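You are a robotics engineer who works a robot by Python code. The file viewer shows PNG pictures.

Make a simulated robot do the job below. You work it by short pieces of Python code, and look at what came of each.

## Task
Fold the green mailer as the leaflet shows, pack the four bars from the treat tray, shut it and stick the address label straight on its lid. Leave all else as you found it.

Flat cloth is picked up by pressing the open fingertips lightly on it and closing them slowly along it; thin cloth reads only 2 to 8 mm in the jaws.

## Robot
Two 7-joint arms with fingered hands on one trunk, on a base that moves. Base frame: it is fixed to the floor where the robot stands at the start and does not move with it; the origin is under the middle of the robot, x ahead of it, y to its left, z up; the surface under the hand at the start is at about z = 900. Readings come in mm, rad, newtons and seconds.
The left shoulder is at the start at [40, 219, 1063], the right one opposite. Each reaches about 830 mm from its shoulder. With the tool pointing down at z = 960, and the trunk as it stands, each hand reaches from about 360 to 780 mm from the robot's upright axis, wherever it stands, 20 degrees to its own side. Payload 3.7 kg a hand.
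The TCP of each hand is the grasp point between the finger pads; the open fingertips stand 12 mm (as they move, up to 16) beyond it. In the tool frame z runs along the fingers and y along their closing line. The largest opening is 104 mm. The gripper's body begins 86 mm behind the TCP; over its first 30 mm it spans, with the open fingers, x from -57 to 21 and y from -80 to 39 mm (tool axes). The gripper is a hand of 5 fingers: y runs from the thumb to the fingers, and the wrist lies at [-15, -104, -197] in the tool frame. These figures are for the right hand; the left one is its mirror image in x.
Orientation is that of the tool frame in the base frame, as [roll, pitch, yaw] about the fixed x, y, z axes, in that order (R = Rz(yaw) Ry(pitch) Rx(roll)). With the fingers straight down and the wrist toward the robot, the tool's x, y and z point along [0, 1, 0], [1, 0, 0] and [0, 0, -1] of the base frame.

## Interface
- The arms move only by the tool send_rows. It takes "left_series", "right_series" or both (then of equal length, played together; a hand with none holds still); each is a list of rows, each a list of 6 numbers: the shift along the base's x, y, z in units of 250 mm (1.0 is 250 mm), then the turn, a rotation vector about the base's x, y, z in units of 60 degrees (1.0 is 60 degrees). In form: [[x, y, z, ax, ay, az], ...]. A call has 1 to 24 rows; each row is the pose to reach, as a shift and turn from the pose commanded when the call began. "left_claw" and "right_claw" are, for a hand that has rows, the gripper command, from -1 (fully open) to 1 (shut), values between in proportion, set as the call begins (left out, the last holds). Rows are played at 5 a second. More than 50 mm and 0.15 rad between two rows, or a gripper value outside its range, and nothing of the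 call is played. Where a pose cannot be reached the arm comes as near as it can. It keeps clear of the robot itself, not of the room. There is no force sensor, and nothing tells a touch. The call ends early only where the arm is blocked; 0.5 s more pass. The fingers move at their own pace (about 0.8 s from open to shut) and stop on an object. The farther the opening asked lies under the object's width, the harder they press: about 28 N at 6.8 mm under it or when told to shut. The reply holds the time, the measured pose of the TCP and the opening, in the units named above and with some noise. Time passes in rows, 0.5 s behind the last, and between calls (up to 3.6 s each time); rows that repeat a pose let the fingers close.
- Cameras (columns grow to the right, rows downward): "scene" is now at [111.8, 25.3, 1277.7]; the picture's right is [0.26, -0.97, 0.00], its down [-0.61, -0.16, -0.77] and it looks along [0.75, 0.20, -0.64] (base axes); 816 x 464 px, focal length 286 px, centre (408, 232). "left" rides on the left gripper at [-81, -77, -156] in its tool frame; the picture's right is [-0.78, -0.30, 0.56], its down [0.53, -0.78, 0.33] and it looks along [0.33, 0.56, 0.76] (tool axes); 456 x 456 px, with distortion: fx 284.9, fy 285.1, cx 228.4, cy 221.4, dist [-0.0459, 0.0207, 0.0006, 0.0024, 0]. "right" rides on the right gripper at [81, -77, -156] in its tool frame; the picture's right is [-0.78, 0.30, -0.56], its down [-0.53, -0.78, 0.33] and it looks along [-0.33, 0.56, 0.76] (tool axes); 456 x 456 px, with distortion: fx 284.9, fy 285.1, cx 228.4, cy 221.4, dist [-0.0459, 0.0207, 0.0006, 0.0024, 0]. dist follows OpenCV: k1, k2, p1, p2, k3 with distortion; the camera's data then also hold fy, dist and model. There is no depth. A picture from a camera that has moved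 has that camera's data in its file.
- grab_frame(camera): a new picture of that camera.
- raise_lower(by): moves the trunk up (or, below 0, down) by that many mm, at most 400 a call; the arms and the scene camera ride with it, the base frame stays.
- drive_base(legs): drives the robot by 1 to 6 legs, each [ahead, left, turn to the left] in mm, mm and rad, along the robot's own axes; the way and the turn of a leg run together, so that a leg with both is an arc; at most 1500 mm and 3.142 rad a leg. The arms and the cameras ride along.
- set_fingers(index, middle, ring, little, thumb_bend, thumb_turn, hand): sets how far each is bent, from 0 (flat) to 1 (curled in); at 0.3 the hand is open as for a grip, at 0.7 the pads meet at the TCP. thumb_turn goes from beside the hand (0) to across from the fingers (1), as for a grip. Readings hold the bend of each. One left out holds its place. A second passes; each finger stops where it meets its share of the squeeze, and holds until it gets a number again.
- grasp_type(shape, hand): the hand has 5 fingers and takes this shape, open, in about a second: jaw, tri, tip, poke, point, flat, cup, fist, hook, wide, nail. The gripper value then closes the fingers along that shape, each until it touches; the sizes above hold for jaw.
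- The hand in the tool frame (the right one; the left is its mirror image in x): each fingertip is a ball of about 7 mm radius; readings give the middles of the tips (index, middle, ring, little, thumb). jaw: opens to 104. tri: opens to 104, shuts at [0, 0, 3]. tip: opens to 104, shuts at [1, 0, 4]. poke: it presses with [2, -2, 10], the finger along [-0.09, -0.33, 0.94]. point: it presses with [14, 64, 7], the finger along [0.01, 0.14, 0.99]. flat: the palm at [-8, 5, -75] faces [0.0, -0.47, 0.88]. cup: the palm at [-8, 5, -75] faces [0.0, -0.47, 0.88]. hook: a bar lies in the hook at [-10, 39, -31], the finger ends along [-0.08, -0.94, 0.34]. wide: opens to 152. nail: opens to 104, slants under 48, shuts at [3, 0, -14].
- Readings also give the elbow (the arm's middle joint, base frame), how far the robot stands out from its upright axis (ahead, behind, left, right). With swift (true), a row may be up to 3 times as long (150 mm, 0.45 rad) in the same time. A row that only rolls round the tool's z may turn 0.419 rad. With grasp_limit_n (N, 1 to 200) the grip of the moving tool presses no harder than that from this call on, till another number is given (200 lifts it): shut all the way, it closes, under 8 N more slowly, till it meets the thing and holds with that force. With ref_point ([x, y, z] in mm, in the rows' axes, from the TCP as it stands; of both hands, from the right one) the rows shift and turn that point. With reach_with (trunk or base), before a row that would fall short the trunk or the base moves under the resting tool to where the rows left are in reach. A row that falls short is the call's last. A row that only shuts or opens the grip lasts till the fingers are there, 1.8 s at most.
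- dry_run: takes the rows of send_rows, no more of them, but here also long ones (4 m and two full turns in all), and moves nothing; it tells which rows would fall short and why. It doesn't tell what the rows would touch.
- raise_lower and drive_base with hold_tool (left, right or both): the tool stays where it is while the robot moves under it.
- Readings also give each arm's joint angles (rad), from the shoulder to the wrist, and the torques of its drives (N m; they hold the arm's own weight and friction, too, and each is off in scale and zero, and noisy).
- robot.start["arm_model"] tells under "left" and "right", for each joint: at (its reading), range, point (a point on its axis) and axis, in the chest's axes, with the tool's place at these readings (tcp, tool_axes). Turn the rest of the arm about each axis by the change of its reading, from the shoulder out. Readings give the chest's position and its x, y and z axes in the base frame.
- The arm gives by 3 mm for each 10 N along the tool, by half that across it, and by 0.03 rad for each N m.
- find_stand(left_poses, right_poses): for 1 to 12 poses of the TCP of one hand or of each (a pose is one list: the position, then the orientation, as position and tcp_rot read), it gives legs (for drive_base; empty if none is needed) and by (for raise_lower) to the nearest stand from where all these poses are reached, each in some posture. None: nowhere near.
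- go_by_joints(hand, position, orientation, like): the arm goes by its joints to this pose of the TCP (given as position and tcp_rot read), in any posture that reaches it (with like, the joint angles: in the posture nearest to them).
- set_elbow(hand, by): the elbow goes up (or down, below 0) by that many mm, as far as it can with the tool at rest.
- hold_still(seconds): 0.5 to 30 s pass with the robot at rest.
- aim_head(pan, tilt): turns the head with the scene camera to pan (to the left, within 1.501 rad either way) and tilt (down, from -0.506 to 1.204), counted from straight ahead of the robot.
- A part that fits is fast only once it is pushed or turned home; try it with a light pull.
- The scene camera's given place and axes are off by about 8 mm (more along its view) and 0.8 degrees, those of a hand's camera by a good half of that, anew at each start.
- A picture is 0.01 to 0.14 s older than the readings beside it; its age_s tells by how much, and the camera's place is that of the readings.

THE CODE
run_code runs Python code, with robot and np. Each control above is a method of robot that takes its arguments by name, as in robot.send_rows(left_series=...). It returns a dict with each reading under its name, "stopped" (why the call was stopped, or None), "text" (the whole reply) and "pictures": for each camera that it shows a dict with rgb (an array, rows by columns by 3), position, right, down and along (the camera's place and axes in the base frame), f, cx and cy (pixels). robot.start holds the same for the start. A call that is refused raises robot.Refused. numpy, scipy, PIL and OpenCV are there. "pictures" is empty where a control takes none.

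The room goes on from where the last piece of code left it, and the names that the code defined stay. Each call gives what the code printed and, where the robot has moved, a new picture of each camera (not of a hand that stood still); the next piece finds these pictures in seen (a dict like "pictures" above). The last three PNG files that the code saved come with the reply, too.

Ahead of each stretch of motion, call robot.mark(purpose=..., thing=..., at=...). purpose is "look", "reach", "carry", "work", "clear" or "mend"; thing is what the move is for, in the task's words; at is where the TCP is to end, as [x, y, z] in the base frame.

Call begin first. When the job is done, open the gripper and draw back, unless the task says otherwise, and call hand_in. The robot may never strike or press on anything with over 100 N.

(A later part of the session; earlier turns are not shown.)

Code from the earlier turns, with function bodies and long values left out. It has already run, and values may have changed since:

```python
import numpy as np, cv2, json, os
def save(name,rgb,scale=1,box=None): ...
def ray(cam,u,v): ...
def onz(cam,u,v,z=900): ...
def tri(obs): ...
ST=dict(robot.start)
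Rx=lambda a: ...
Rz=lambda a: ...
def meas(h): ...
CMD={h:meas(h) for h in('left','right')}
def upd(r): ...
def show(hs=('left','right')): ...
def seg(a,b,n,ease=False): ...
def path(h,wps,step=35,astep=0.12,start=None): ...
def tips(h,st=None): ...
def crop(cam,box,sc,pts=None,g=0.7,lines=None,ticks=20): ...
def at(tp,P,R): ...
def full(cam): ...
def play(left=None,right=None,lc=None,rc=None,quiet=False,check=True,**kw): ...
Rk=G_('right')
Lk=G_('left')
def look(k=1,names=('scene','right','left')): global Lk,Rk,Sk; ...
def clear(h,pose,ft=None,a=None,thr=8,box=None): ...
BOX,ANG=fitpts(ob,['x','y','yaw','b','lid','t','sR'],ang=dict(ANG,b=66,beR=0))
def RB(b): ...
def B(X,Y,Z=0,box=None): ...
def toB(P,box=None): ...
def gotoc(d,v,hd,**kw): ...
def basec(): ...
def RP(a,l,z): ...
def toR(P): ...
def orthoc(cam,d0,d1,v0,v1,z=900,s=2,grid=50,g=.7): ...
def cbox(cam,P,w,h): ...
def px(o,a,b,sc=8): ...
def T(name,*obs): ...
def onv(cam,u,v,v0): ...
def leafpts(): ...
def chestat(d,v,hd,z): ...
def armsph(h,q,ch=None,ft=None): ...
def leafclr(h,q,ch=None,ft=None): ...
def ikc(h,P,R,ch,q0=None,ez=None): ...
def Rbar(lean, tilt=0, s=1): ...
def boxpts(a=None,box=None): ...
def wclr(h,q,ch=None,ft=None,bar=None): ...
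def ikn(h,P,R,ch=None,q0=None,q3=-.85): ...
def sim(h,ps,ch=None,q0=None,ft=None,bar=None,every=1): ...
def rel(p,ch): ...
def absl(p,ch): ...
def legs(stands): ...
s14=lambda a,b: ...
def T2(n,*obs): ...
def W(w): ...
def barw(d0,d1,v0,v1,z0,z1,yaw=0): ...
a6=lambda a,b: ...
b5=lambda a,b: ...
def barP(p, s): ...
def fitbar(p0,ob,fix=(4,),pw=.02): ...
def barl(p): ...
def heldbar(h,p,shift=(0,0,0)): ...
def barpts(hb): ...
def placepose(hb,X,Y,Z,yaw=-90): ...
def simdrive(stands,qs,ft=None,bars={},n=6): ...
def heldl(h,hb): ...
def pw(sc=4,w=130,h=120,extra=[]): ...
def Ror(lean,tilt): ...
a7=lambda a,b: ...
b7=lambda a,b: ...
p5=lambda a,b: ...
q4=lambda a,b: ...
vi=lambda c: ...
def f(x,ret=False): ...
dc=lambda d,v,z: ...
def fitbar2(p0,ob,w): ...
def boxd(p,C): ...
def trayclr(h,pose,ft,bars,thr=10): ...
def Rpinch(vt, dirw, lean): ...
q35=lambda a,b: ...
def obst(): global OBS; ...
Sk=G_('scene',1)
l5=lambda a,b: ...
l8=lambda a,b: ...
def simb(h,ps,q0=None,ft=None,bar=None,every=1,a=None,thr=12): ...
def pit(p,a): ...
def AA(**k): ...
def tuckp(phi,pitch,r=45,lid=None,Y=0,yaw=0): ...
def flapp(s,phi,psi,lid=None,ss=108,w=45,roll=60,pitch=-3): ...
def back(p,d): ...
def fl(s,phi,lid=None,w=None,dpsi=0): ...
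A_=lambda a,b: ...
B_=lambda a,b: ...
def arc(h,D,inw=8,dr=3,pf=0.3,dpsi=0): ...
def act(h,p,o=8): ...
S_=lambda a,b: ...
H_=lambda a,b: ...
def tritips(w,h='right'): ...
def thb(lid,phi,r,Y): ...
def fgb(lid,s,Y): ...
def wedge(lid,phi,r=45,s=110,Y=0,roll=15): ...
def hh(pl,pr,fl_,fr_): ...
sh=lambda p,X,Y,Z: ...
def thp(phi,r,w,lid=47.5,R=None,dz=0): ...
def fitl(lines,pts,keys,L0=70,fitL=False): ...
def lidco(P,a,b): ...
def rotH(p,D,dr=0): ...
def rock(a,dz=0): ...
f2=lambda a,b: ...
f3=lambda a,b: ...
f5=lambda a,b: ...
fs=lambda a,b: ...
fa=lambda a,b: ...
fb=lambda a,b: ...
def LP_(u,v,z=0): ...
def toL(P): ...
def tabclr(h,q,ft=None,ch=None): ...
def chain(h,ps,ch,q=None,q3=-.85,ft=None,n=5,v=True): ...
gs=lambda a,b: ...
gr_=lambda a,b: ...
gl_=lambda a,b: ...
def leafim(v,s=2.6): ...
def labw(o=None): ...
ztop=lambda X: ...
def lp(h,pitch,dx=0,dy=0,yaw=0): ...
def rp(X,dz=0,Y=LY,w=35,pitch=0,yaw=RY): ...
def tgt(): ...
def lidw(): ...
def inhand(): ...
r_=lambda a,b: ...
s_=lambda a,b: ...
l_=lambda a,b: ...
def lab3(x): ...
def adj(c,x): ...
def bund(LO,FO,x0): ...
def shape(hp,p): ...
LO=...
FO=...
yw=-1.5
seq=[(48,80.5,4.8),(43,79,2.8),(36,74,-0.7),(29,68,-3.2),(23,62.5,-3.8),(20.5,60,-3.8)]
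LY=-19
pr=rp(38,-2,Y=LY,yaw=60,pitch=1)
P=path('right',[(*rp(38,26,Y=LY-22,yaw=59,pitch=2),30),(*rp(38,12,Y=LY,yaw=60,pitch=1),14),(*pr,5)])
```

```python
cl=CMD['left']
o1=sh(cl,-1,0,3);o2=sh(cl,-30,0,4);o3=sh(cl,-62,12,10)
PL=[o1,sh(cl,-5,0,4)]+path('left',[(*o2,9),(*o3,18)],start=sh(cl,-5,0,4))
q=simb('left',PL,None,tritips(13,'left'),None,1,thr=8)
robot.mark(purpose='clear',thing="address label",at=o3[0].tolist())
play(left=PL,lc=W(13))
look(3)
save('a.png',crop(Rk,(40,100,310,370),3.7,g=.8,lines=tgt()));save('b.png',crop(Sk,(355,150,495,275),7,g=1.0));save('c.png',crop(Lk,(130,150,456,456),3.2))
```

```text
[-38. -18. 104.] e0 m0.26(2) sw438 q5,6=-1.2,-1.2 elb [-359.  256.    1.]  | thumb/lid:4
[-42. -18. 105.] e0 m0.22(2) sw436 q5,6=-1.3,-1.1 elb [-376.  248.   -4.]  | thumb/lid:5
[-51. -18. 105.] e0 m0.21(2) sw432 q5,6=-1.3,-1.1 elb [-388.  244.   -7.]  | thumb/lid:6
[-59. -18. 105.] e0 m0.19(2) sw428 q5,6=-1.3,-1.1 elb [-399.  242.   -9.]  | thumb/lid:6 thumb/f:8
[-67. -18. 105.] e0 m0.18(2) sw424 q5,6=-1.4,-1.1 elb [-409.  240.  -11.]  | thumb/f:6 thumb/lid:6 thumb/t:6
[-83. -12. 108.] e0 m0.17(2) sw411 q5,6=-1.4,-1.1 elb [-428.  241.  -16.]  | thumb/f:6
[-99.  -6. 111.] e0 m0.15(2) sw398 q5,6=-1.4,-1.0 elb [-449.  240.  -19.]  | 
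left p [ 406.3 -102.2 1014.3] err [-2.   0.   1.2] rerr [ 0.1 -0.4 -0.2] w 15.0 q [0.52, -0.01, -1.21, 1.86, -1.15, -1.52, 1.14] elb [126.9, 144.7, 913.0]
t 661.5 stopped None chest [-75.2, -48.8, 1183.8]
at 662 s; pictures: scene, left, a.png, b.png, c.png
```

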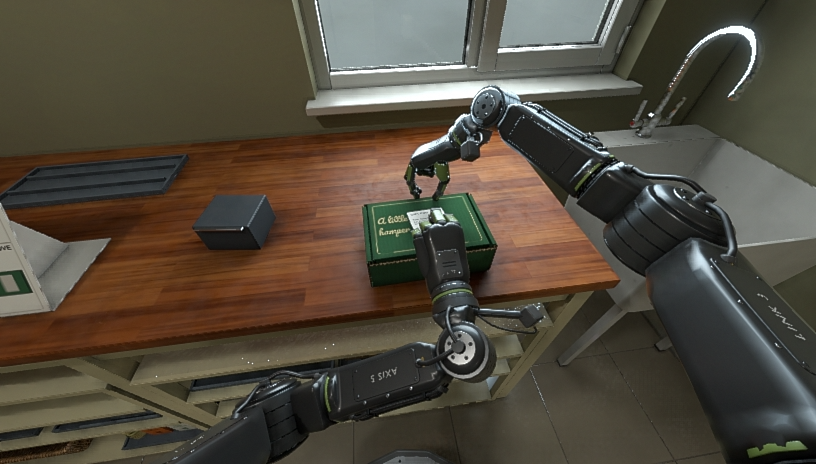

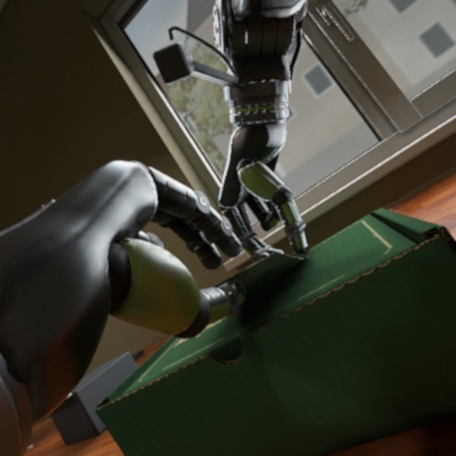

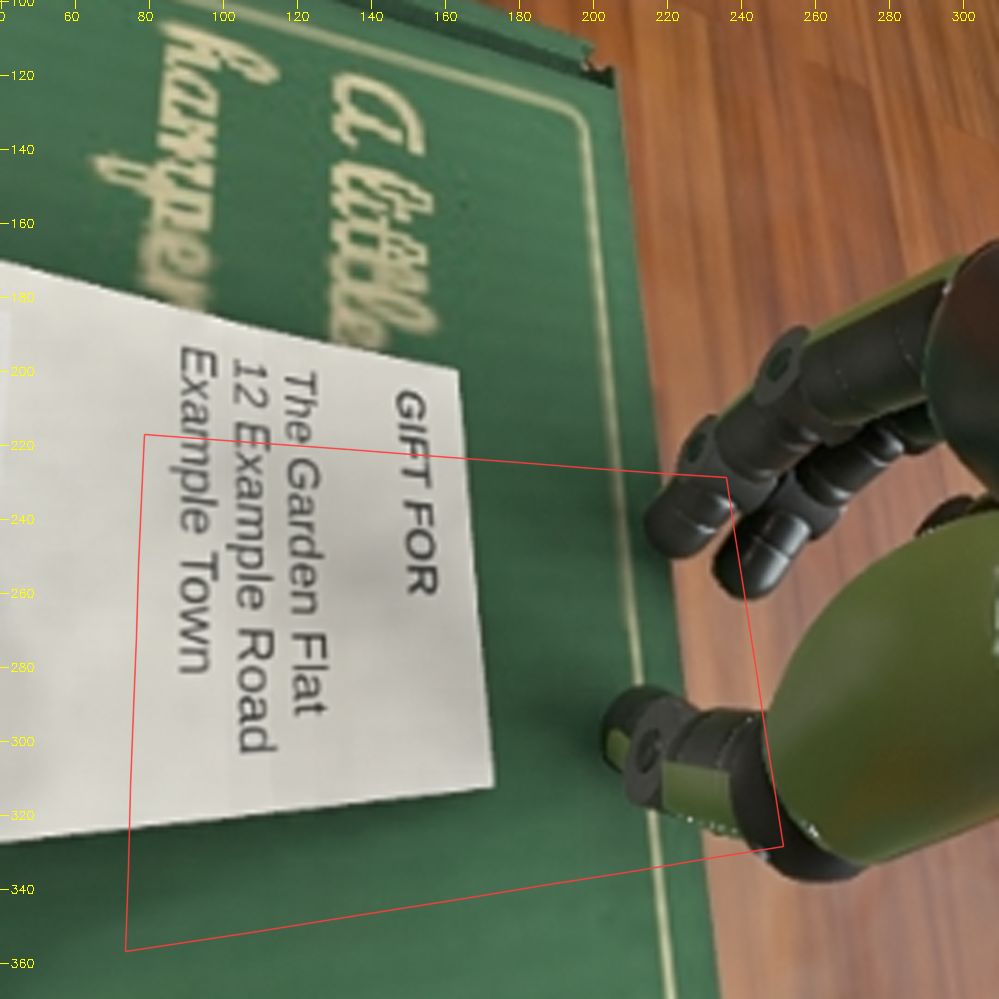

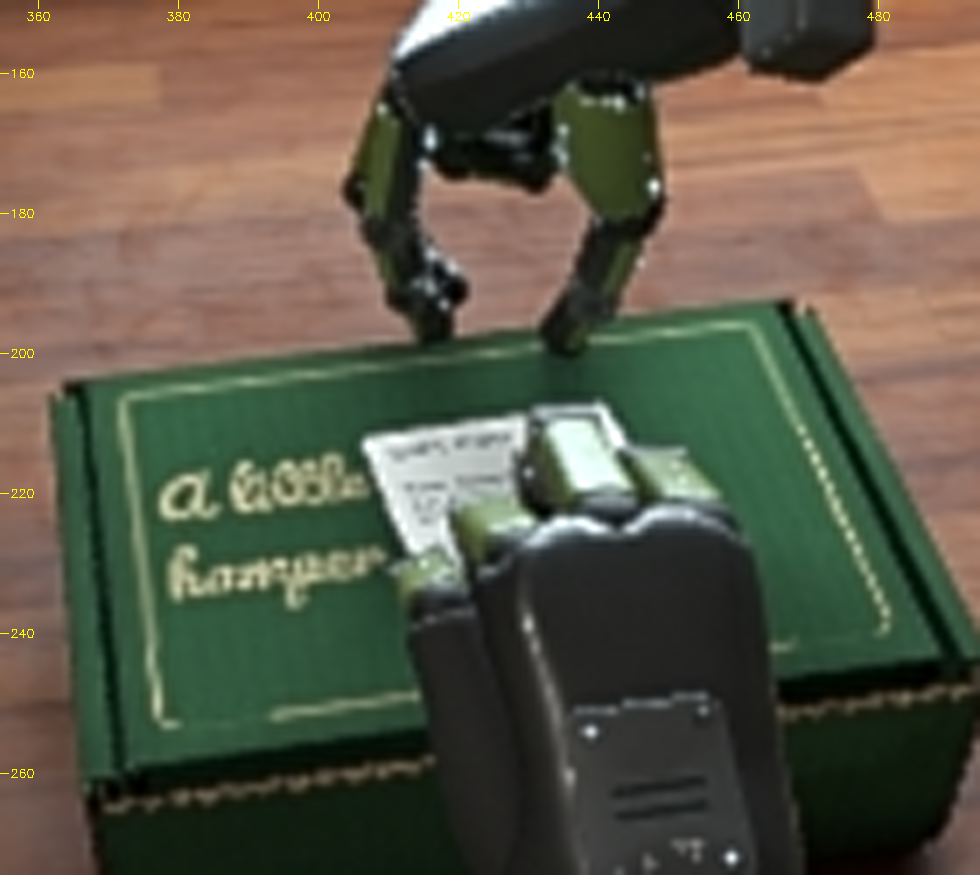

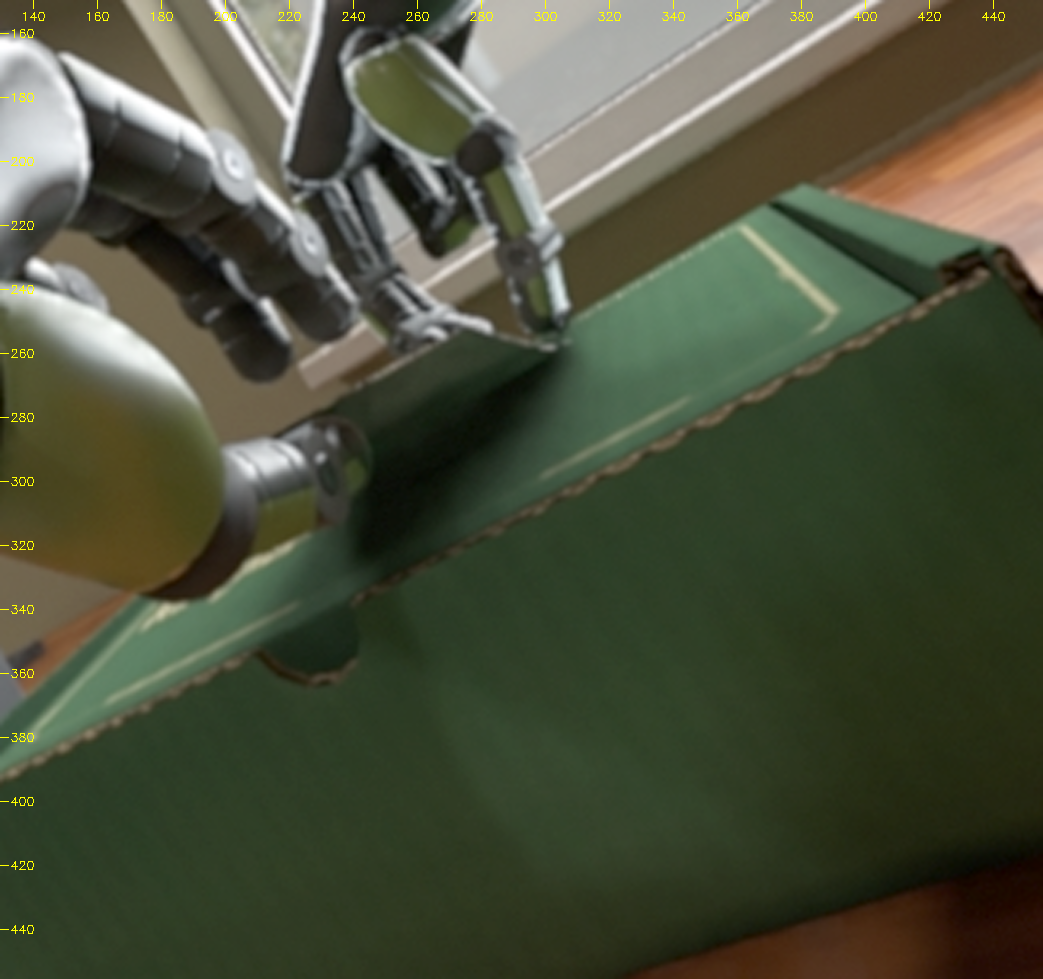

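```python
look(6)
show();print(ST['left_fingertips'],ST['left_bend'],ST['left_joint torques'],ST['right_joint torques'])
print([toB(t).round(1).tolist() for t in tips('left')],[toB(t).round(1).tolist() for t in tips('right')])
save('a.png',crop(Lk,(185,225,325,335),7.5,g=.45,pts=tips('left')[[0,1,4]]));save('b.png',crop(Rk,full(Rk),2.3,g=.8));save('c.png',crop(Sk,(345,170,515,310),6,g=.8))
```

```text
left p [ 406.3 -102.2 1014.3] err [-2.   0.   1.2] rerr [ 0.1 -0.4 -0.2] w 15.0 q [0.52, -0.01, -1.21, 1.86, -1.15, -1.52, 1.14] elb [126.9, 144.7, 913.0]
right p [543.1 -89.1 993.5] err [-2.6  0.6  3.5] rerr [ 0.1  0.  -0.1] w 25.1 q [1.45, 0.27, -1.26, 0.92, 1.71, -1.18, -0.7] elb [267.4, -342.0, 1150.6]
t 661.5 stopped None chest [-75.2, -48.8, 1183.8]
[[-8.9, 14.4, 4.5], [8.2, 14.3, 4.4], [25.5, -6.7, -56.2], [35.6, -8.6, -62.2], [-0.3, -15.0, 3.1]] [0.65, 0.65, 0.95, 0.96, 0.64, 1.0] [10.47, -5.35, 3.33, 4.74, -1.04, 0.46, -0.1] [16.22, -0.87, 1.9, 0.48, -0.17, 0.58, -0.06]
[[-90.6, -14.9, 122.6], [-90.2, 2.2, 122.6], [-152.8, 21.3, 134.2], [-158.7, 31.6, 135.6], [-106.1, -5.8, 97.7]] [[37.3, 2.4, 87.8], [53.3, -5.1, 89.4], [53.3, -36.8, 147.0], [62.3, -43.9, 153.5], [23.9, -35.2, 88.4]]
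at 662 s; pictures: a.png, b.png, c.png
```

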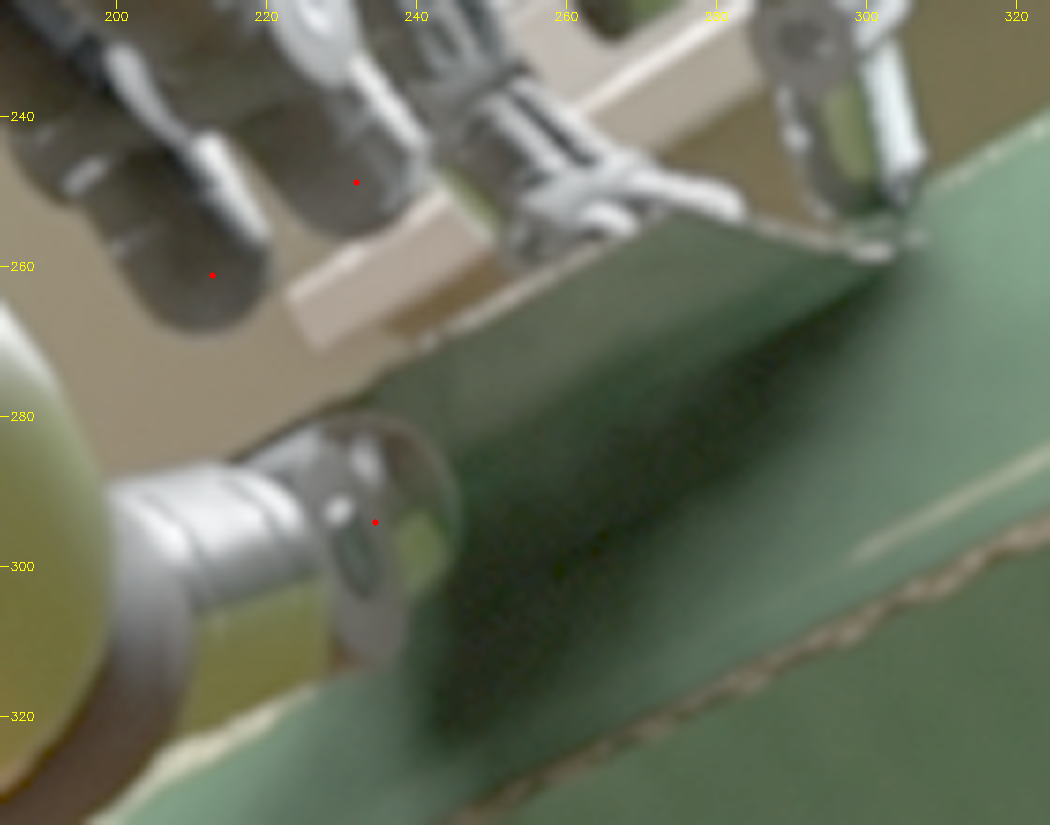

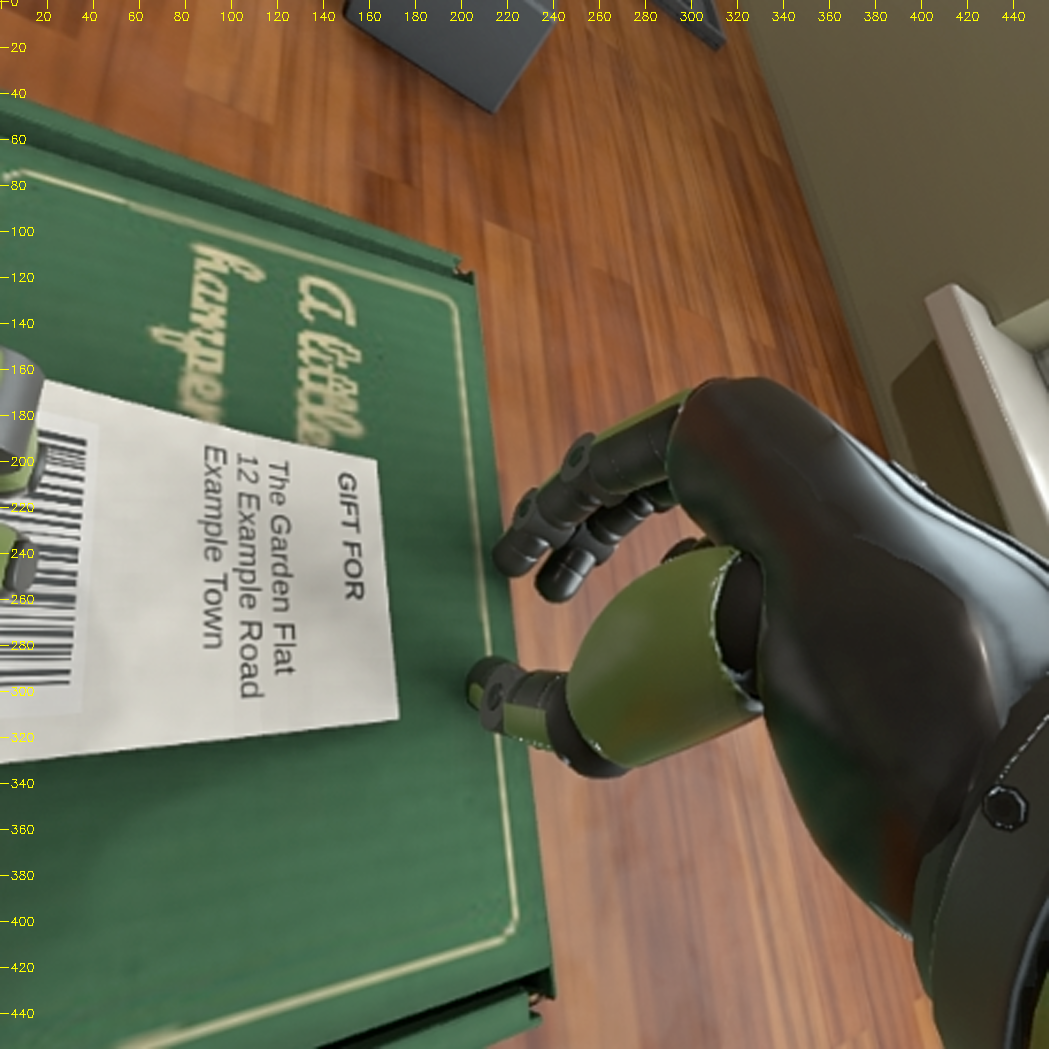

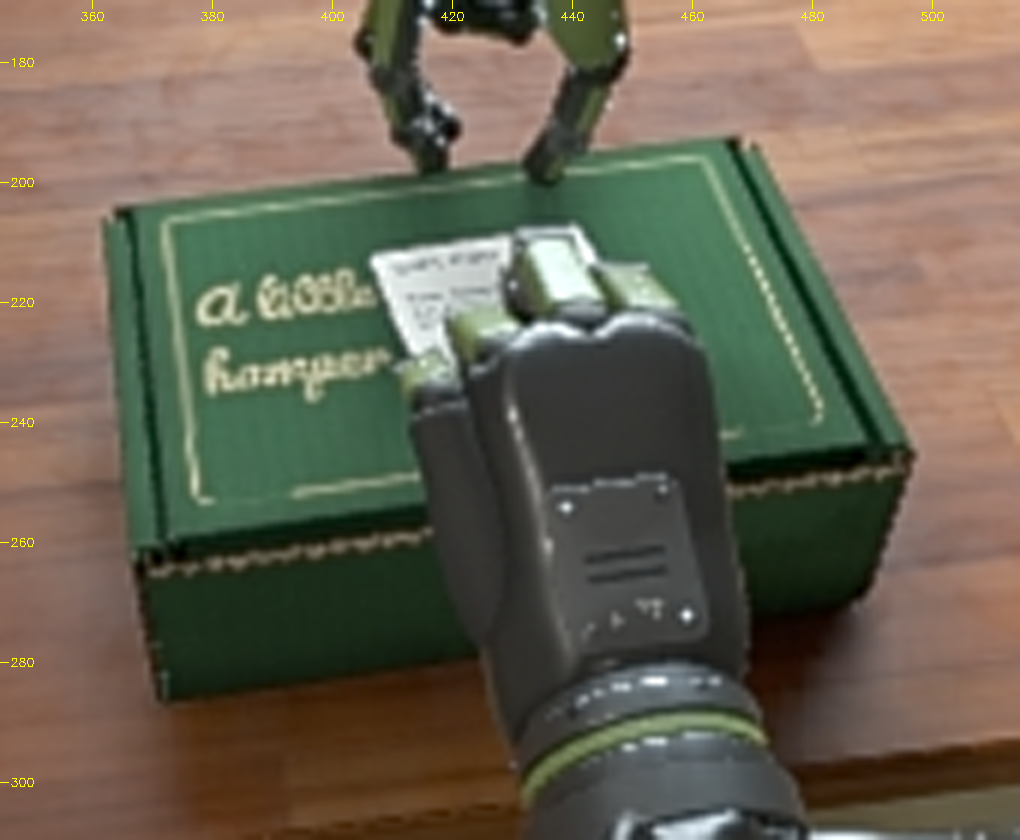

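```python
r_=lambda a,b:(Rk,*px((0,0),a,b,2.3));s_=lambda a,b:(Sk,*px((345,170),a,b,6))
for k,v in {'fBL':[r_(455,299),s_(168,219)],'fBR':[r_(516,934),s_(702,158)],'FL':[r_(377,460),s_(369,254)],'FR':[r_(399,719),s_(577,226)]}.items():
    X,e=tri(v);print(k,toB(X).round(1),e,[toB(onz(*o,z=902+80.5))[:2].round(1).tolist() for o in v])
print('fFL',toB(onz(*s_(197,502),z=902+76.5)),'fFR',toB(onz(*s_(828,424),z=902+76.5)))
print('left line',toB(onz(*r_(25,172),z=902+76.8)),'right line',toB(onz(*r_(130,1046),z=902+78)))
for z in(90,95,100):print(z,'label edges',toB(onz(*r_(45,380),z=902+z)).round(1),toB(onz(*r_(0,763),z=902+z)).round(1))
print('NR',[toB(p).round(1).tolist() for p in [ray(Lk,*px((185,225),680,208,7.5))[0]+ray(Lk,*px((185,225),680,208,7.5))[1]*t for t in(165,170,175,180)]])
```

```text
fBL [ 31.  103.5  81.8] [2.5, 2.5] [[34.5, 107.2], [28.8, 102.7]]
fBR [  34.8 -101.8   71.5] [0.6, 0.6] [[29.4, -98.7], [24.0, -97.8]]
FL [-1.6 35.1 79.7] [1.5, 1.5] [[-0.7, 35.9], [-4.3, 34.6]]
FR [  0.9 -41.6  77.2] [1.7, 1.7] [[0.5, -40.4], [-4.2, -41.6]]
fFL [-102.9  107.3   76.5] fFR [-109.9  -96.9   76.5]
left line [-96.5 109.9  76.8] right line [-59.8 -96.1  78. ]
90 label edges [-85.1  39.9  90. ] [-84.7 -41.9  90. ]
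95 label edges [-84.9  37.1  95. ] [-84.4 -42.2  95. ]
100 label edges [-84.6  34.3 100. ] [-84.2 -42.5 100. ]
NR [[-112.3, -43.9, 107.4], [-107.4, -42.8, 107.0], [-102.6, -41.6, 106.6], [-97.7, -40.4, 106.2]]
at 662 s; pictures: none, as the robot has not moved
```

```python
BOX['c']=B(-44.2,4,0);BOX['yaw']=9.4
LY=-20
robot.mark(purpose='mend',thing="address label",at=lp(36,74)[0].tolist())
c=CMD['right'];rh=rp(38,42,Y=-118,pitch=5,yaw=57)
play(right=path('right',[(*sh(c,0,-4,22),12),(*rh,32)]),quiet=True)
cl=CMD['left'];g=at([0,-2,3],meas('left')[0]+meas('left')[1]@[0,-2,3]+[1.5,0,-3],pit(cl,8)[1])
print(clear('left',g,tritips(8,'left'),thr=8))
play(left=path('left',[g],astep=.05)+[g]*2,lc=1,grasp_limit_n=8)
print(ST['left_fingertips'],toB(meas('left')[0]+meas('left')[1]@[-1.6,-2,3]))
look(4)
save('a.png',crop(Rk,(10,55,240,300),4.3,g=.8,lines=tgt()+lidw()));save('b.png',crop(Sk,(355,185,505,290),7,g=1.0,lines=lidw()));save('c.png',crop(Lk,(130,150,456,456),3.2))
```

```text
left p [ 409.1  -99.2 1011. ] err [-0.5  1.7  0.1] rerr [0.1 0.1 0.1] w 2.9 q [0.54, 0.04, -1.27, 1.8, -1.27, -1.51, 1.26] elb [134.0, 161.1, 916.4]
t 664.9 stopped None chest [-73.9, -49.8, 1183.7]
[[-7.9, 0.7, 2.9], [8.7, 3.0, 3.3], [25.0, -7.1, -61.1], [36.4, -8.0, -66.1], [-1.0, -10.5, 1.2]] [-51.7  -9.9 106. ]
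at 665 s; pictures: scene, right, left, a.png, b.png, c.png
```

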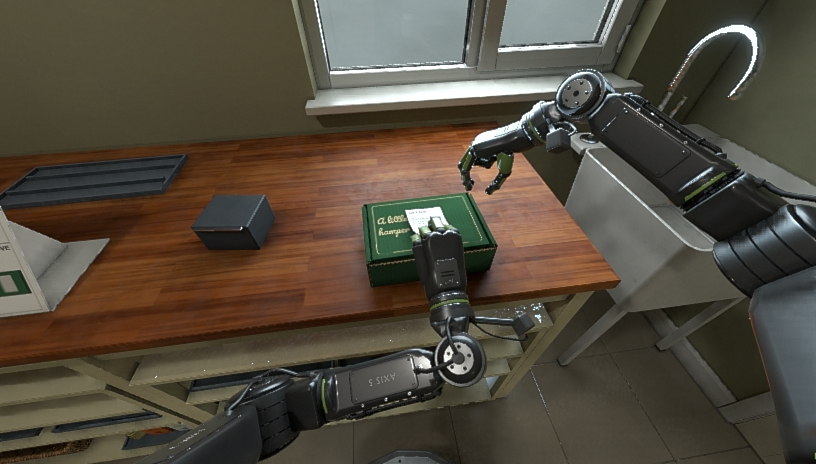

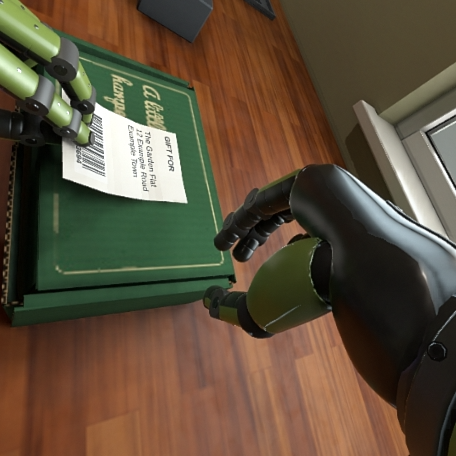

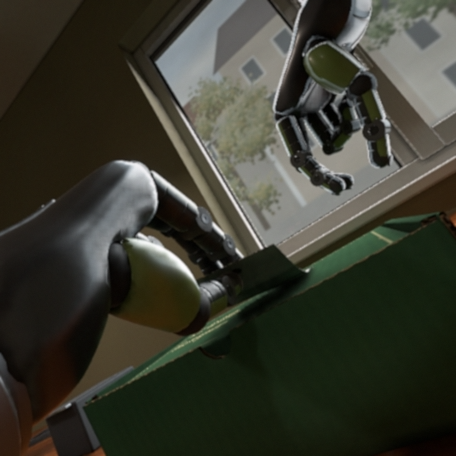

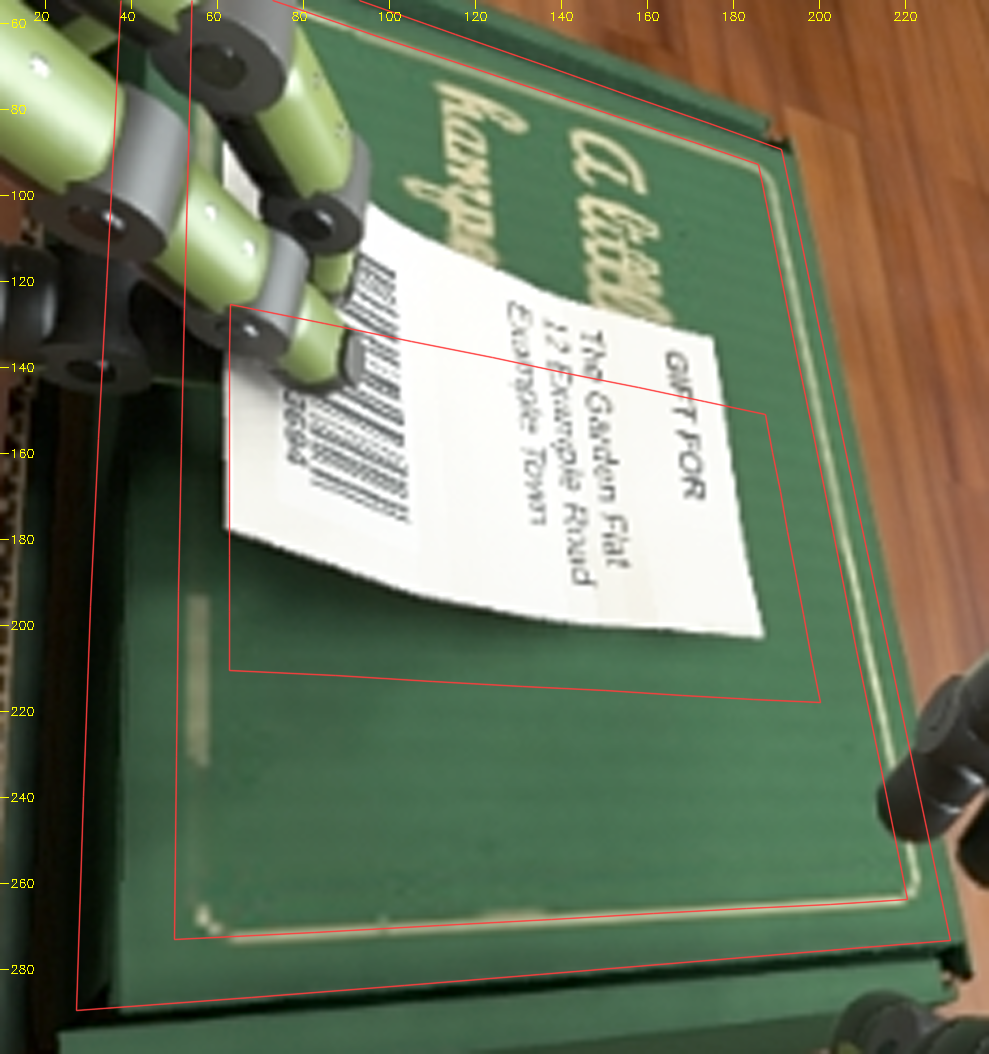

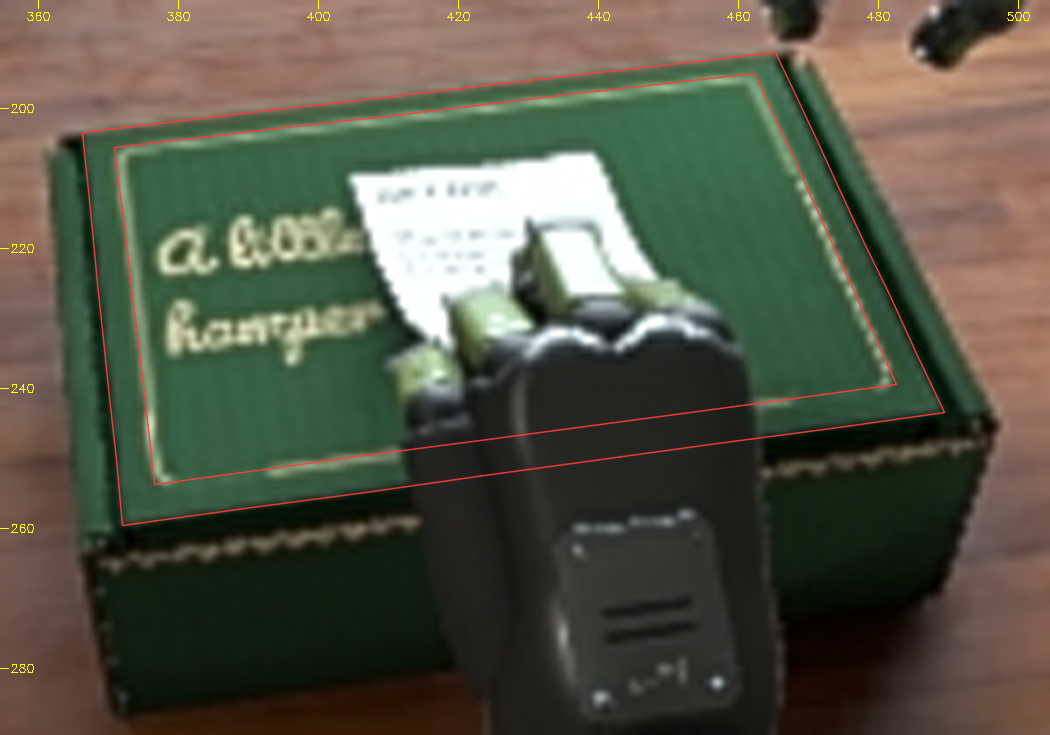

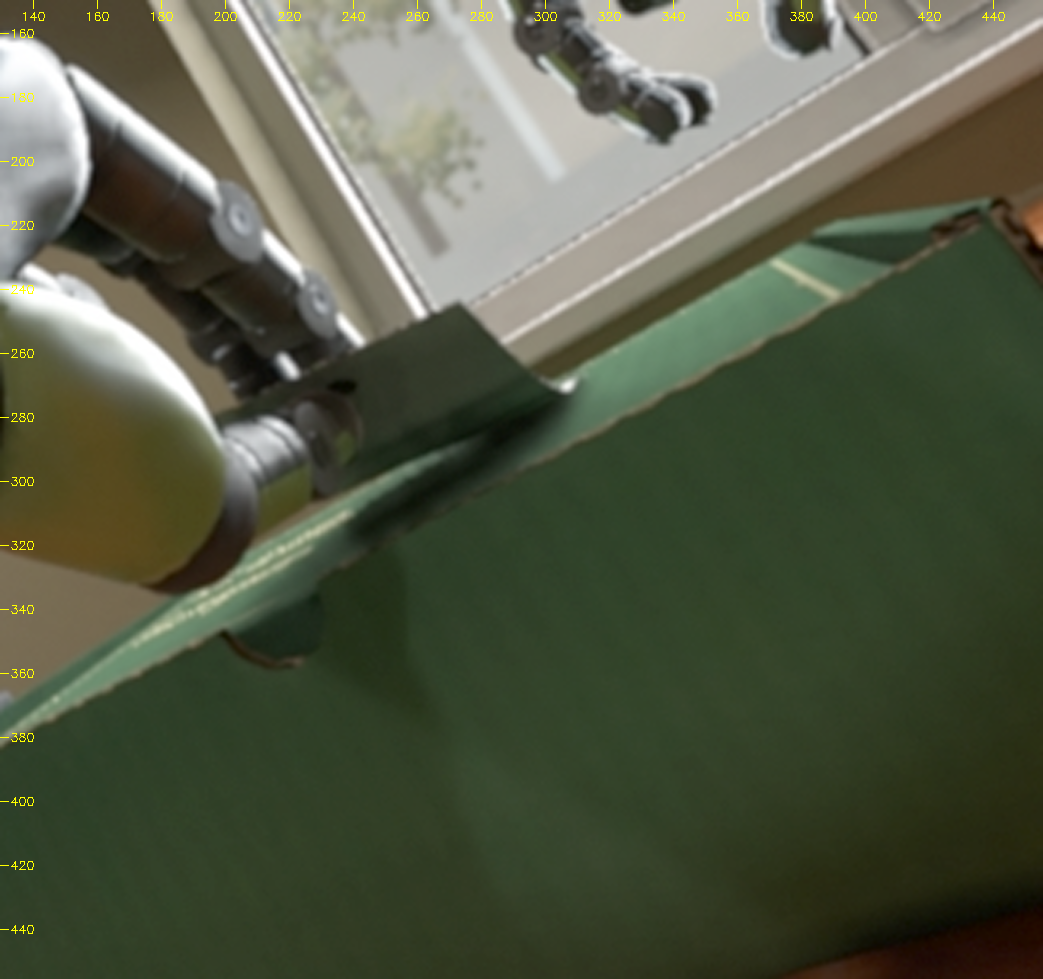

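```python
r_=lambda a,b:(Rk,*px((10,55),a,b,4.3));s_=lambda a,b:(Sk,*px((355,185),a,b,7));l_=lambda a,b:(Lk,*px((130,150),a,b,3.2))
LO=[('NR',r_(224,527)),('NR',l_(460,302)),('KR',r_(408,592)),('FR',r_(765,638)),('FL',r_(712,337)),('FL',s_(351,174)),('FR',s_(595,152)),('FR',l_(578,376))]
FO=[((1,-1),r_(920,895)),((-1,-1),r_(196,942)),((1,1),r_(766,170)),((1,-1),s_(753,79)),((-1,-1),s_(893,388)),((1,1),s_(119,151)),((-1,1),s_(160,484))]
xh=bund(LO,FO,np.array([-62,-8,112,2,28,17,6,0.]))
def homog(FO,cam):
    pts=[(np.array(o[1:]),[5.5+a*67,b*102.3]) for (a,b),o in FO if o[0] is cam]
    return pts
for cam in(Rk,Sk):
    pts=homog(FO,cam);src=np.array([toB(onz(cam,*p,z=902+ztop(q[0])))[:2] for p,q in pts]);dst=np.array([q for p,q in pts])
    M=np.linalg.lstsq(np.c_[src,np.ones(len(src))],dst,rcond=None)[0]
    print([(k,(np.r_[toB(onz(*o,z=902+80.5))[:2],1]@M).round(1).tolist()) for k,o in LO if o[0] is cam and k[0]=='F'])
```

```text
res [-0.2, -0.2, -0.5, 0.1, 0.6, 1.2, -0.3, -0.6, 0.0, -0.5, 0.2, 0.0, -0.4, 0.1, 0.7, -0.1, -0.2, 0.6, -0.0, -0.5, -0.0, -0.0, 0.2, -0.3, 0.1, 0.0, 0.0, -0.2, -0.1, 0.3]
label [-63.3 -11.2 110.3   2.5  32.3   5.7   5.4   4.3] cams [[0.2, 0.2, -0.1, -2.0, -0.1, -1.3], [-0.0, -0.1, 0.1, -0.8, 0.3, 0.4], [-0.2, 0.1, -0.5, -2.7, 0.6, 1.1]] [ 66.7 102.2  -1. ]
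{'NR': [-61.7, -49.0, 107.4], 'NL': [-65.0, 26.7, 113.1], 'KR': [-29.7, -46.1, 87.2], 'KL': [-32.9, 29.6, 92.9], 'MR': [8.1, -44.2, 83.4], 'FR': [45.9, -42.3, 79.8], 'FL': [42.6, 33.4, 85.5]}
[('FR', [45.8, -43.2]), ('FL', [46.0, 37.9])]
[('FL', [49.4, 32.7]), ('FR', [46.5, -43.6])]
at 665 s; pictures: none, as the robot has not moved
```

```python
cl=CMD['left'];NE=B(-63.3,-11.2,110.3)
Tm=RB(BOX)@Rx(-3.8)@Rz(-2.4)@RB(BOX).T
off=meas('left')[0]-cl[0]
newp=(B(-47.8,-20,110.3)+Tm@(meas('left')[0]-NE)-off*.5,Tm@cl[1])
mid=seg(cl,newp,2)[0];mid=(mid[0]+[0,0,6],pit(mid,3)[1])
print(clear('left',newp,ST['left_fingertips'],thr=10))
play(left=path('left',[(*mid,6),(*newp,6)]))
print(ST['left_fingertips'],toB(meas('left')[0]+meas('left')[1]@[-1.6,-2,3]))
look(4)
save('a.png',crop(Rk,(10,55,240,300),4.3,g=.8,lines=tgt()));save('b.png',crop(Sk,(355,185,505,290),7,g=1.0));save('c.png',crop(Lk,(130,150,456,456),3.2))
```

```text
thenar/f:6 thumb/f:8
left p [ 425.9 -105.6 1011.2] err [-0.4  1.1  0.4] rerr [-0.2 -0.  -0.3] w 0.0 q [0.56, 0.04, -1.24, 1.76, -1.25, -1.45, 1.36] elb [143.1, 161.8, 917.1]
t 666.3 stopped None chest [-73.8, -49.8, 1183.7]
[[-8.0, 0.1, 3.7], [8.9, 1.8, 3.5], [24.9, -5.0, -65.5], [36.9, -4.9, -70.0], [0.5, -10.7, 2.1]] [-36.2 -19.3 106.3]
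at 666 s; pictures: scene, left, a.png, b.png, c.png
```

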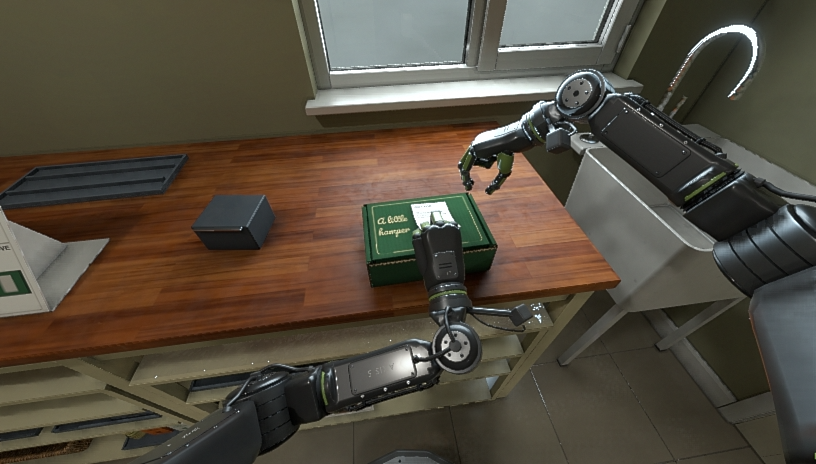

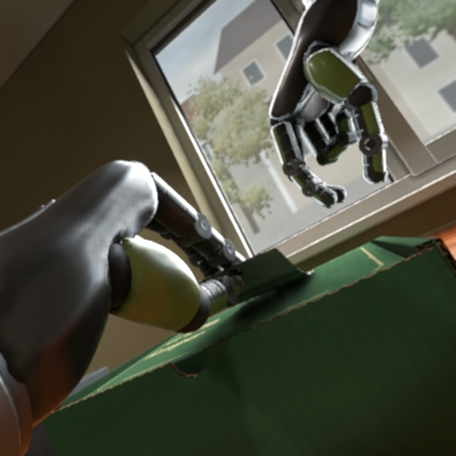

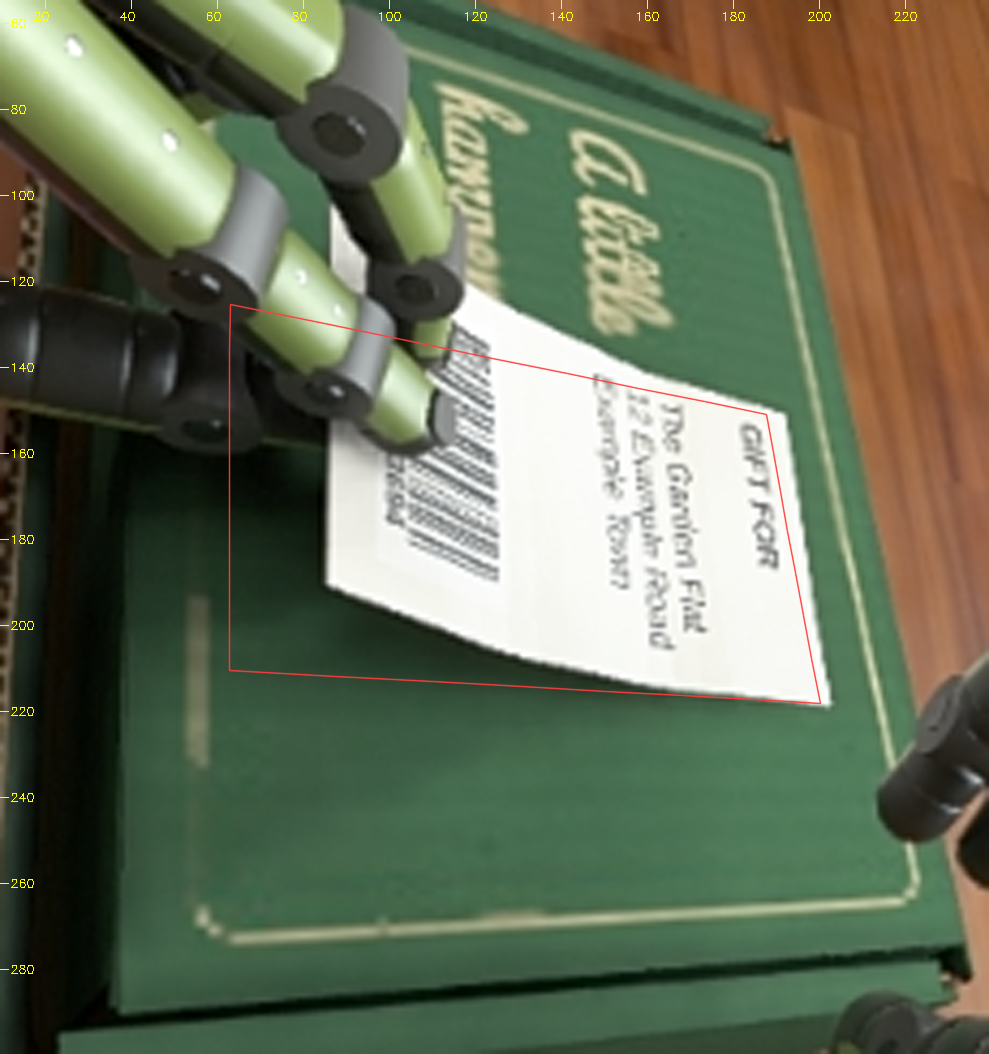

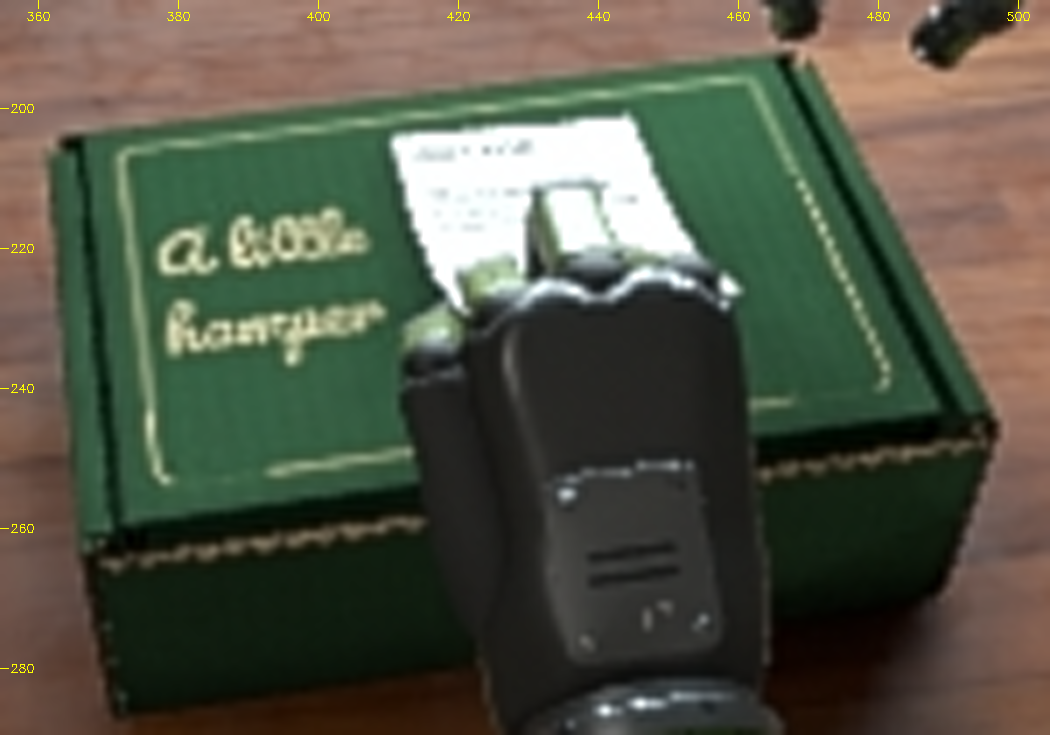

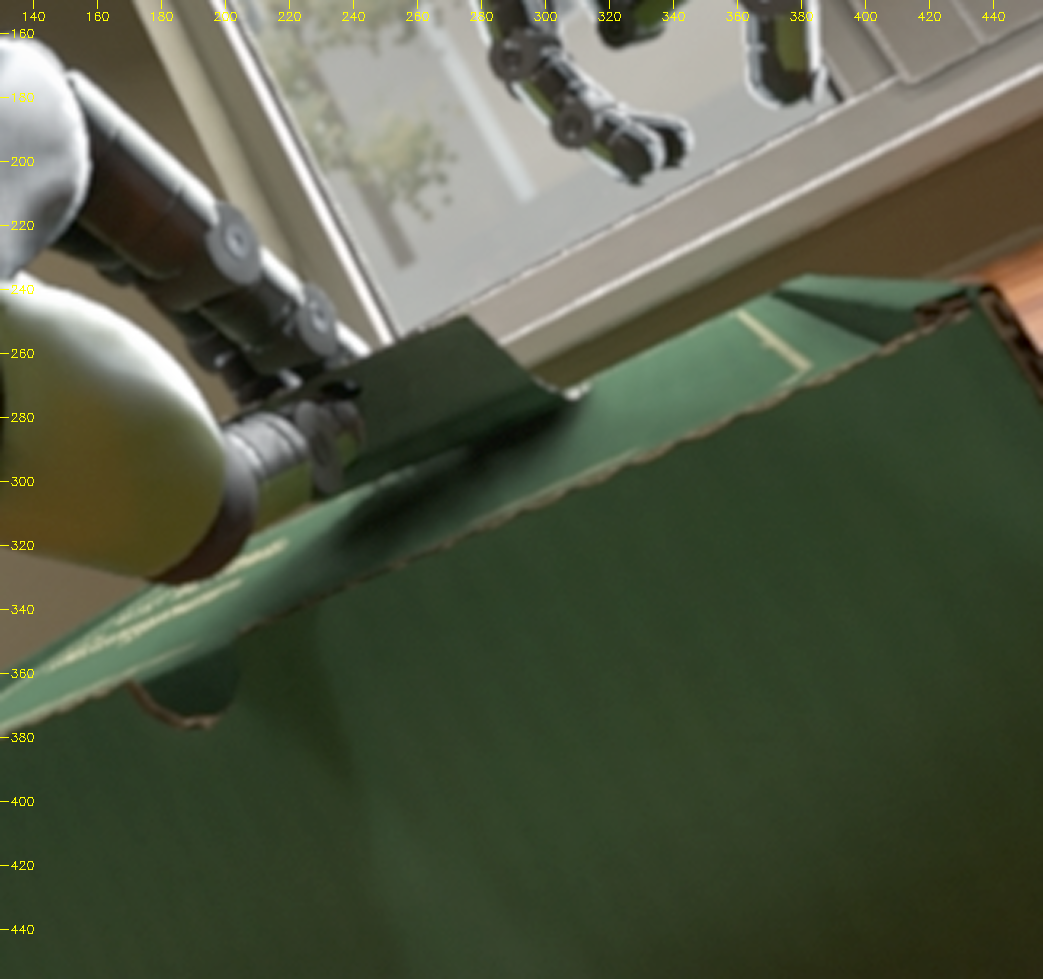

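```python
LO=[('NR',r_(326,584)),('NR',l_(467,315)),('NR',s_(741,293)),('KR',r_(510,655)),('FR',r_(831,706)),('FL',r_(786,413)),('FL',s_(391,134)),('FR',s_(631,116)),('FR',l_(592,385))]
FO=[((1,-1),r_(920,896)),((-1,-1),r_(196,943)),((1,1),r_(766,170)),((1,-1),s_(753,79)),((-1,-1),s_(893,388)),((1,1),s_(119,151)),((-1,1),s_(160,484))]
xh=bund(LO,FO,np.array([-47,-20,110,0,28,17,6,0.]))
```

```text
res [-0.0, 0.3, -0.1, -0.0, -0.4, -0.2, -0.1, -0.2, 0.2, -0.0, -0.1, -0.2, 0.3, 0.2, 0.0, 0.2, 0.2, -0.0, -0.1, 0.5, 0.0, -0.4, -0.0, -0.0, 0.1, -0.3, 0.1, 0.0, 0.0, -0.2, -0.1, 0.3]
label [-47.4 -19.4 109.7  -1.   27.6  18.1  -2.3   2.1] cams [[0.2, 0.2, -0.2, -2.2, 0.4, -1.0], [-0.1, -0.1, 0.0, -0.3, 0.7, 0.2], [-0.0, -0.0, -0.2, -0.7, -0.5, 1.5]] [ 66.7 102.2  -0.7]
{'NR': [-48.1, -57.3, 108.4], 'NL': [-46.7, 18.6, 111.1], 'KR': [-14.4, -57.3, 90.8], 'KL': [-13.0, 18.7, 93.5], 'MR': [21.7, -57.5, 79.0], 'FR': [59.7, -58.2, 80.5], 'FL': [61.1, 17.7, 83.2]}
at 666 s; pictures: none, as the robot has not moved
```

```python
cl=CMD['left'];Cc=B(20,-20,85);Tm=RB(BOX)@Rx(-1.2)@Rz(0.8)@RB(BOX).T
l1=(Cc+Tm@(cl[0]-Cc)+[0,0,-1],Tm@cl[1])
pr=rp(40.5,-3.5,Y=LY,yaw=60,pitch=1)
P=path('right',[(*rp(40,26,Y=LY-22,yaw=59,pitch=2),30),(*rp(40.5,12,Y=LY,yaw=60,pitch=1),14),(*pr,5)])
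robot.mark(purpose='work',thing="address label",at=pr[0].tolist())
play(left=[l1]*(len(P)+2),right=P+[pr]*2)
print([toB(t).round(1).tolist() for t in tips('right')])
robot.mark(purpose='clear',thing="address label",at=sh(l1,-60,10,8)[0].tolist())
r=upd(robot.set_fingers(hand='left',index=0.56,middle=0.56))
print(ST['left_bend'],ST['left_fingertips'],ST['left_grip_width'])
look(3)
save('a.png',crop(Rk,(40,100,310,370),3.7,g=.8,lines=tgt()));save('b.png',crop(Sk,(355,165,505,290),7,g=1.0));save('c.png',crop(Lk,(130,150,456,456),3.2))
```

```text
left p [ 426.2 -106.7 1011.1] err [-0.1  0.3  1.4] rerr [0.2 0.1 0.4] w 0.0 q [0.55, 0.02, -1.24, 1.74, -1.26, -1.46, 1.38] elb [138.5, 155.0, 915.7]
right p [505.7 -95.2 991.9] err [1.8 0.2 3.3] rerr [ 0.2 -0.1 -0.3] w 27.1 q [1.42, 0.42, -1.28, 1.22, 1.66, -1.13, -0.5] elb [252.5, -384.1, 1146.3]
t 668.9 stopped None chest [-73.7, -49.5, 1184.9]
[[45.7, 1.3, 87.0], [60.1, -7.4, 87.8], [59.9, -39.2, 145.5], [68.8, -46.3, 151.9], [31.4, -38.3, 86.2]]
[0.65, 0.67, 1.0, 1.0, 0.67, 1.0] [[-8.7, 6.8, 6.4], [7.9, 11.9, 2.8], [24.9, -5.0, -65.5], [35.4, -5.1, -70.4], [0.5, -10.7, 2.1]] 4.7
at 670 s; pictures: scene, right, left, a.png, b.png, c.png
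```

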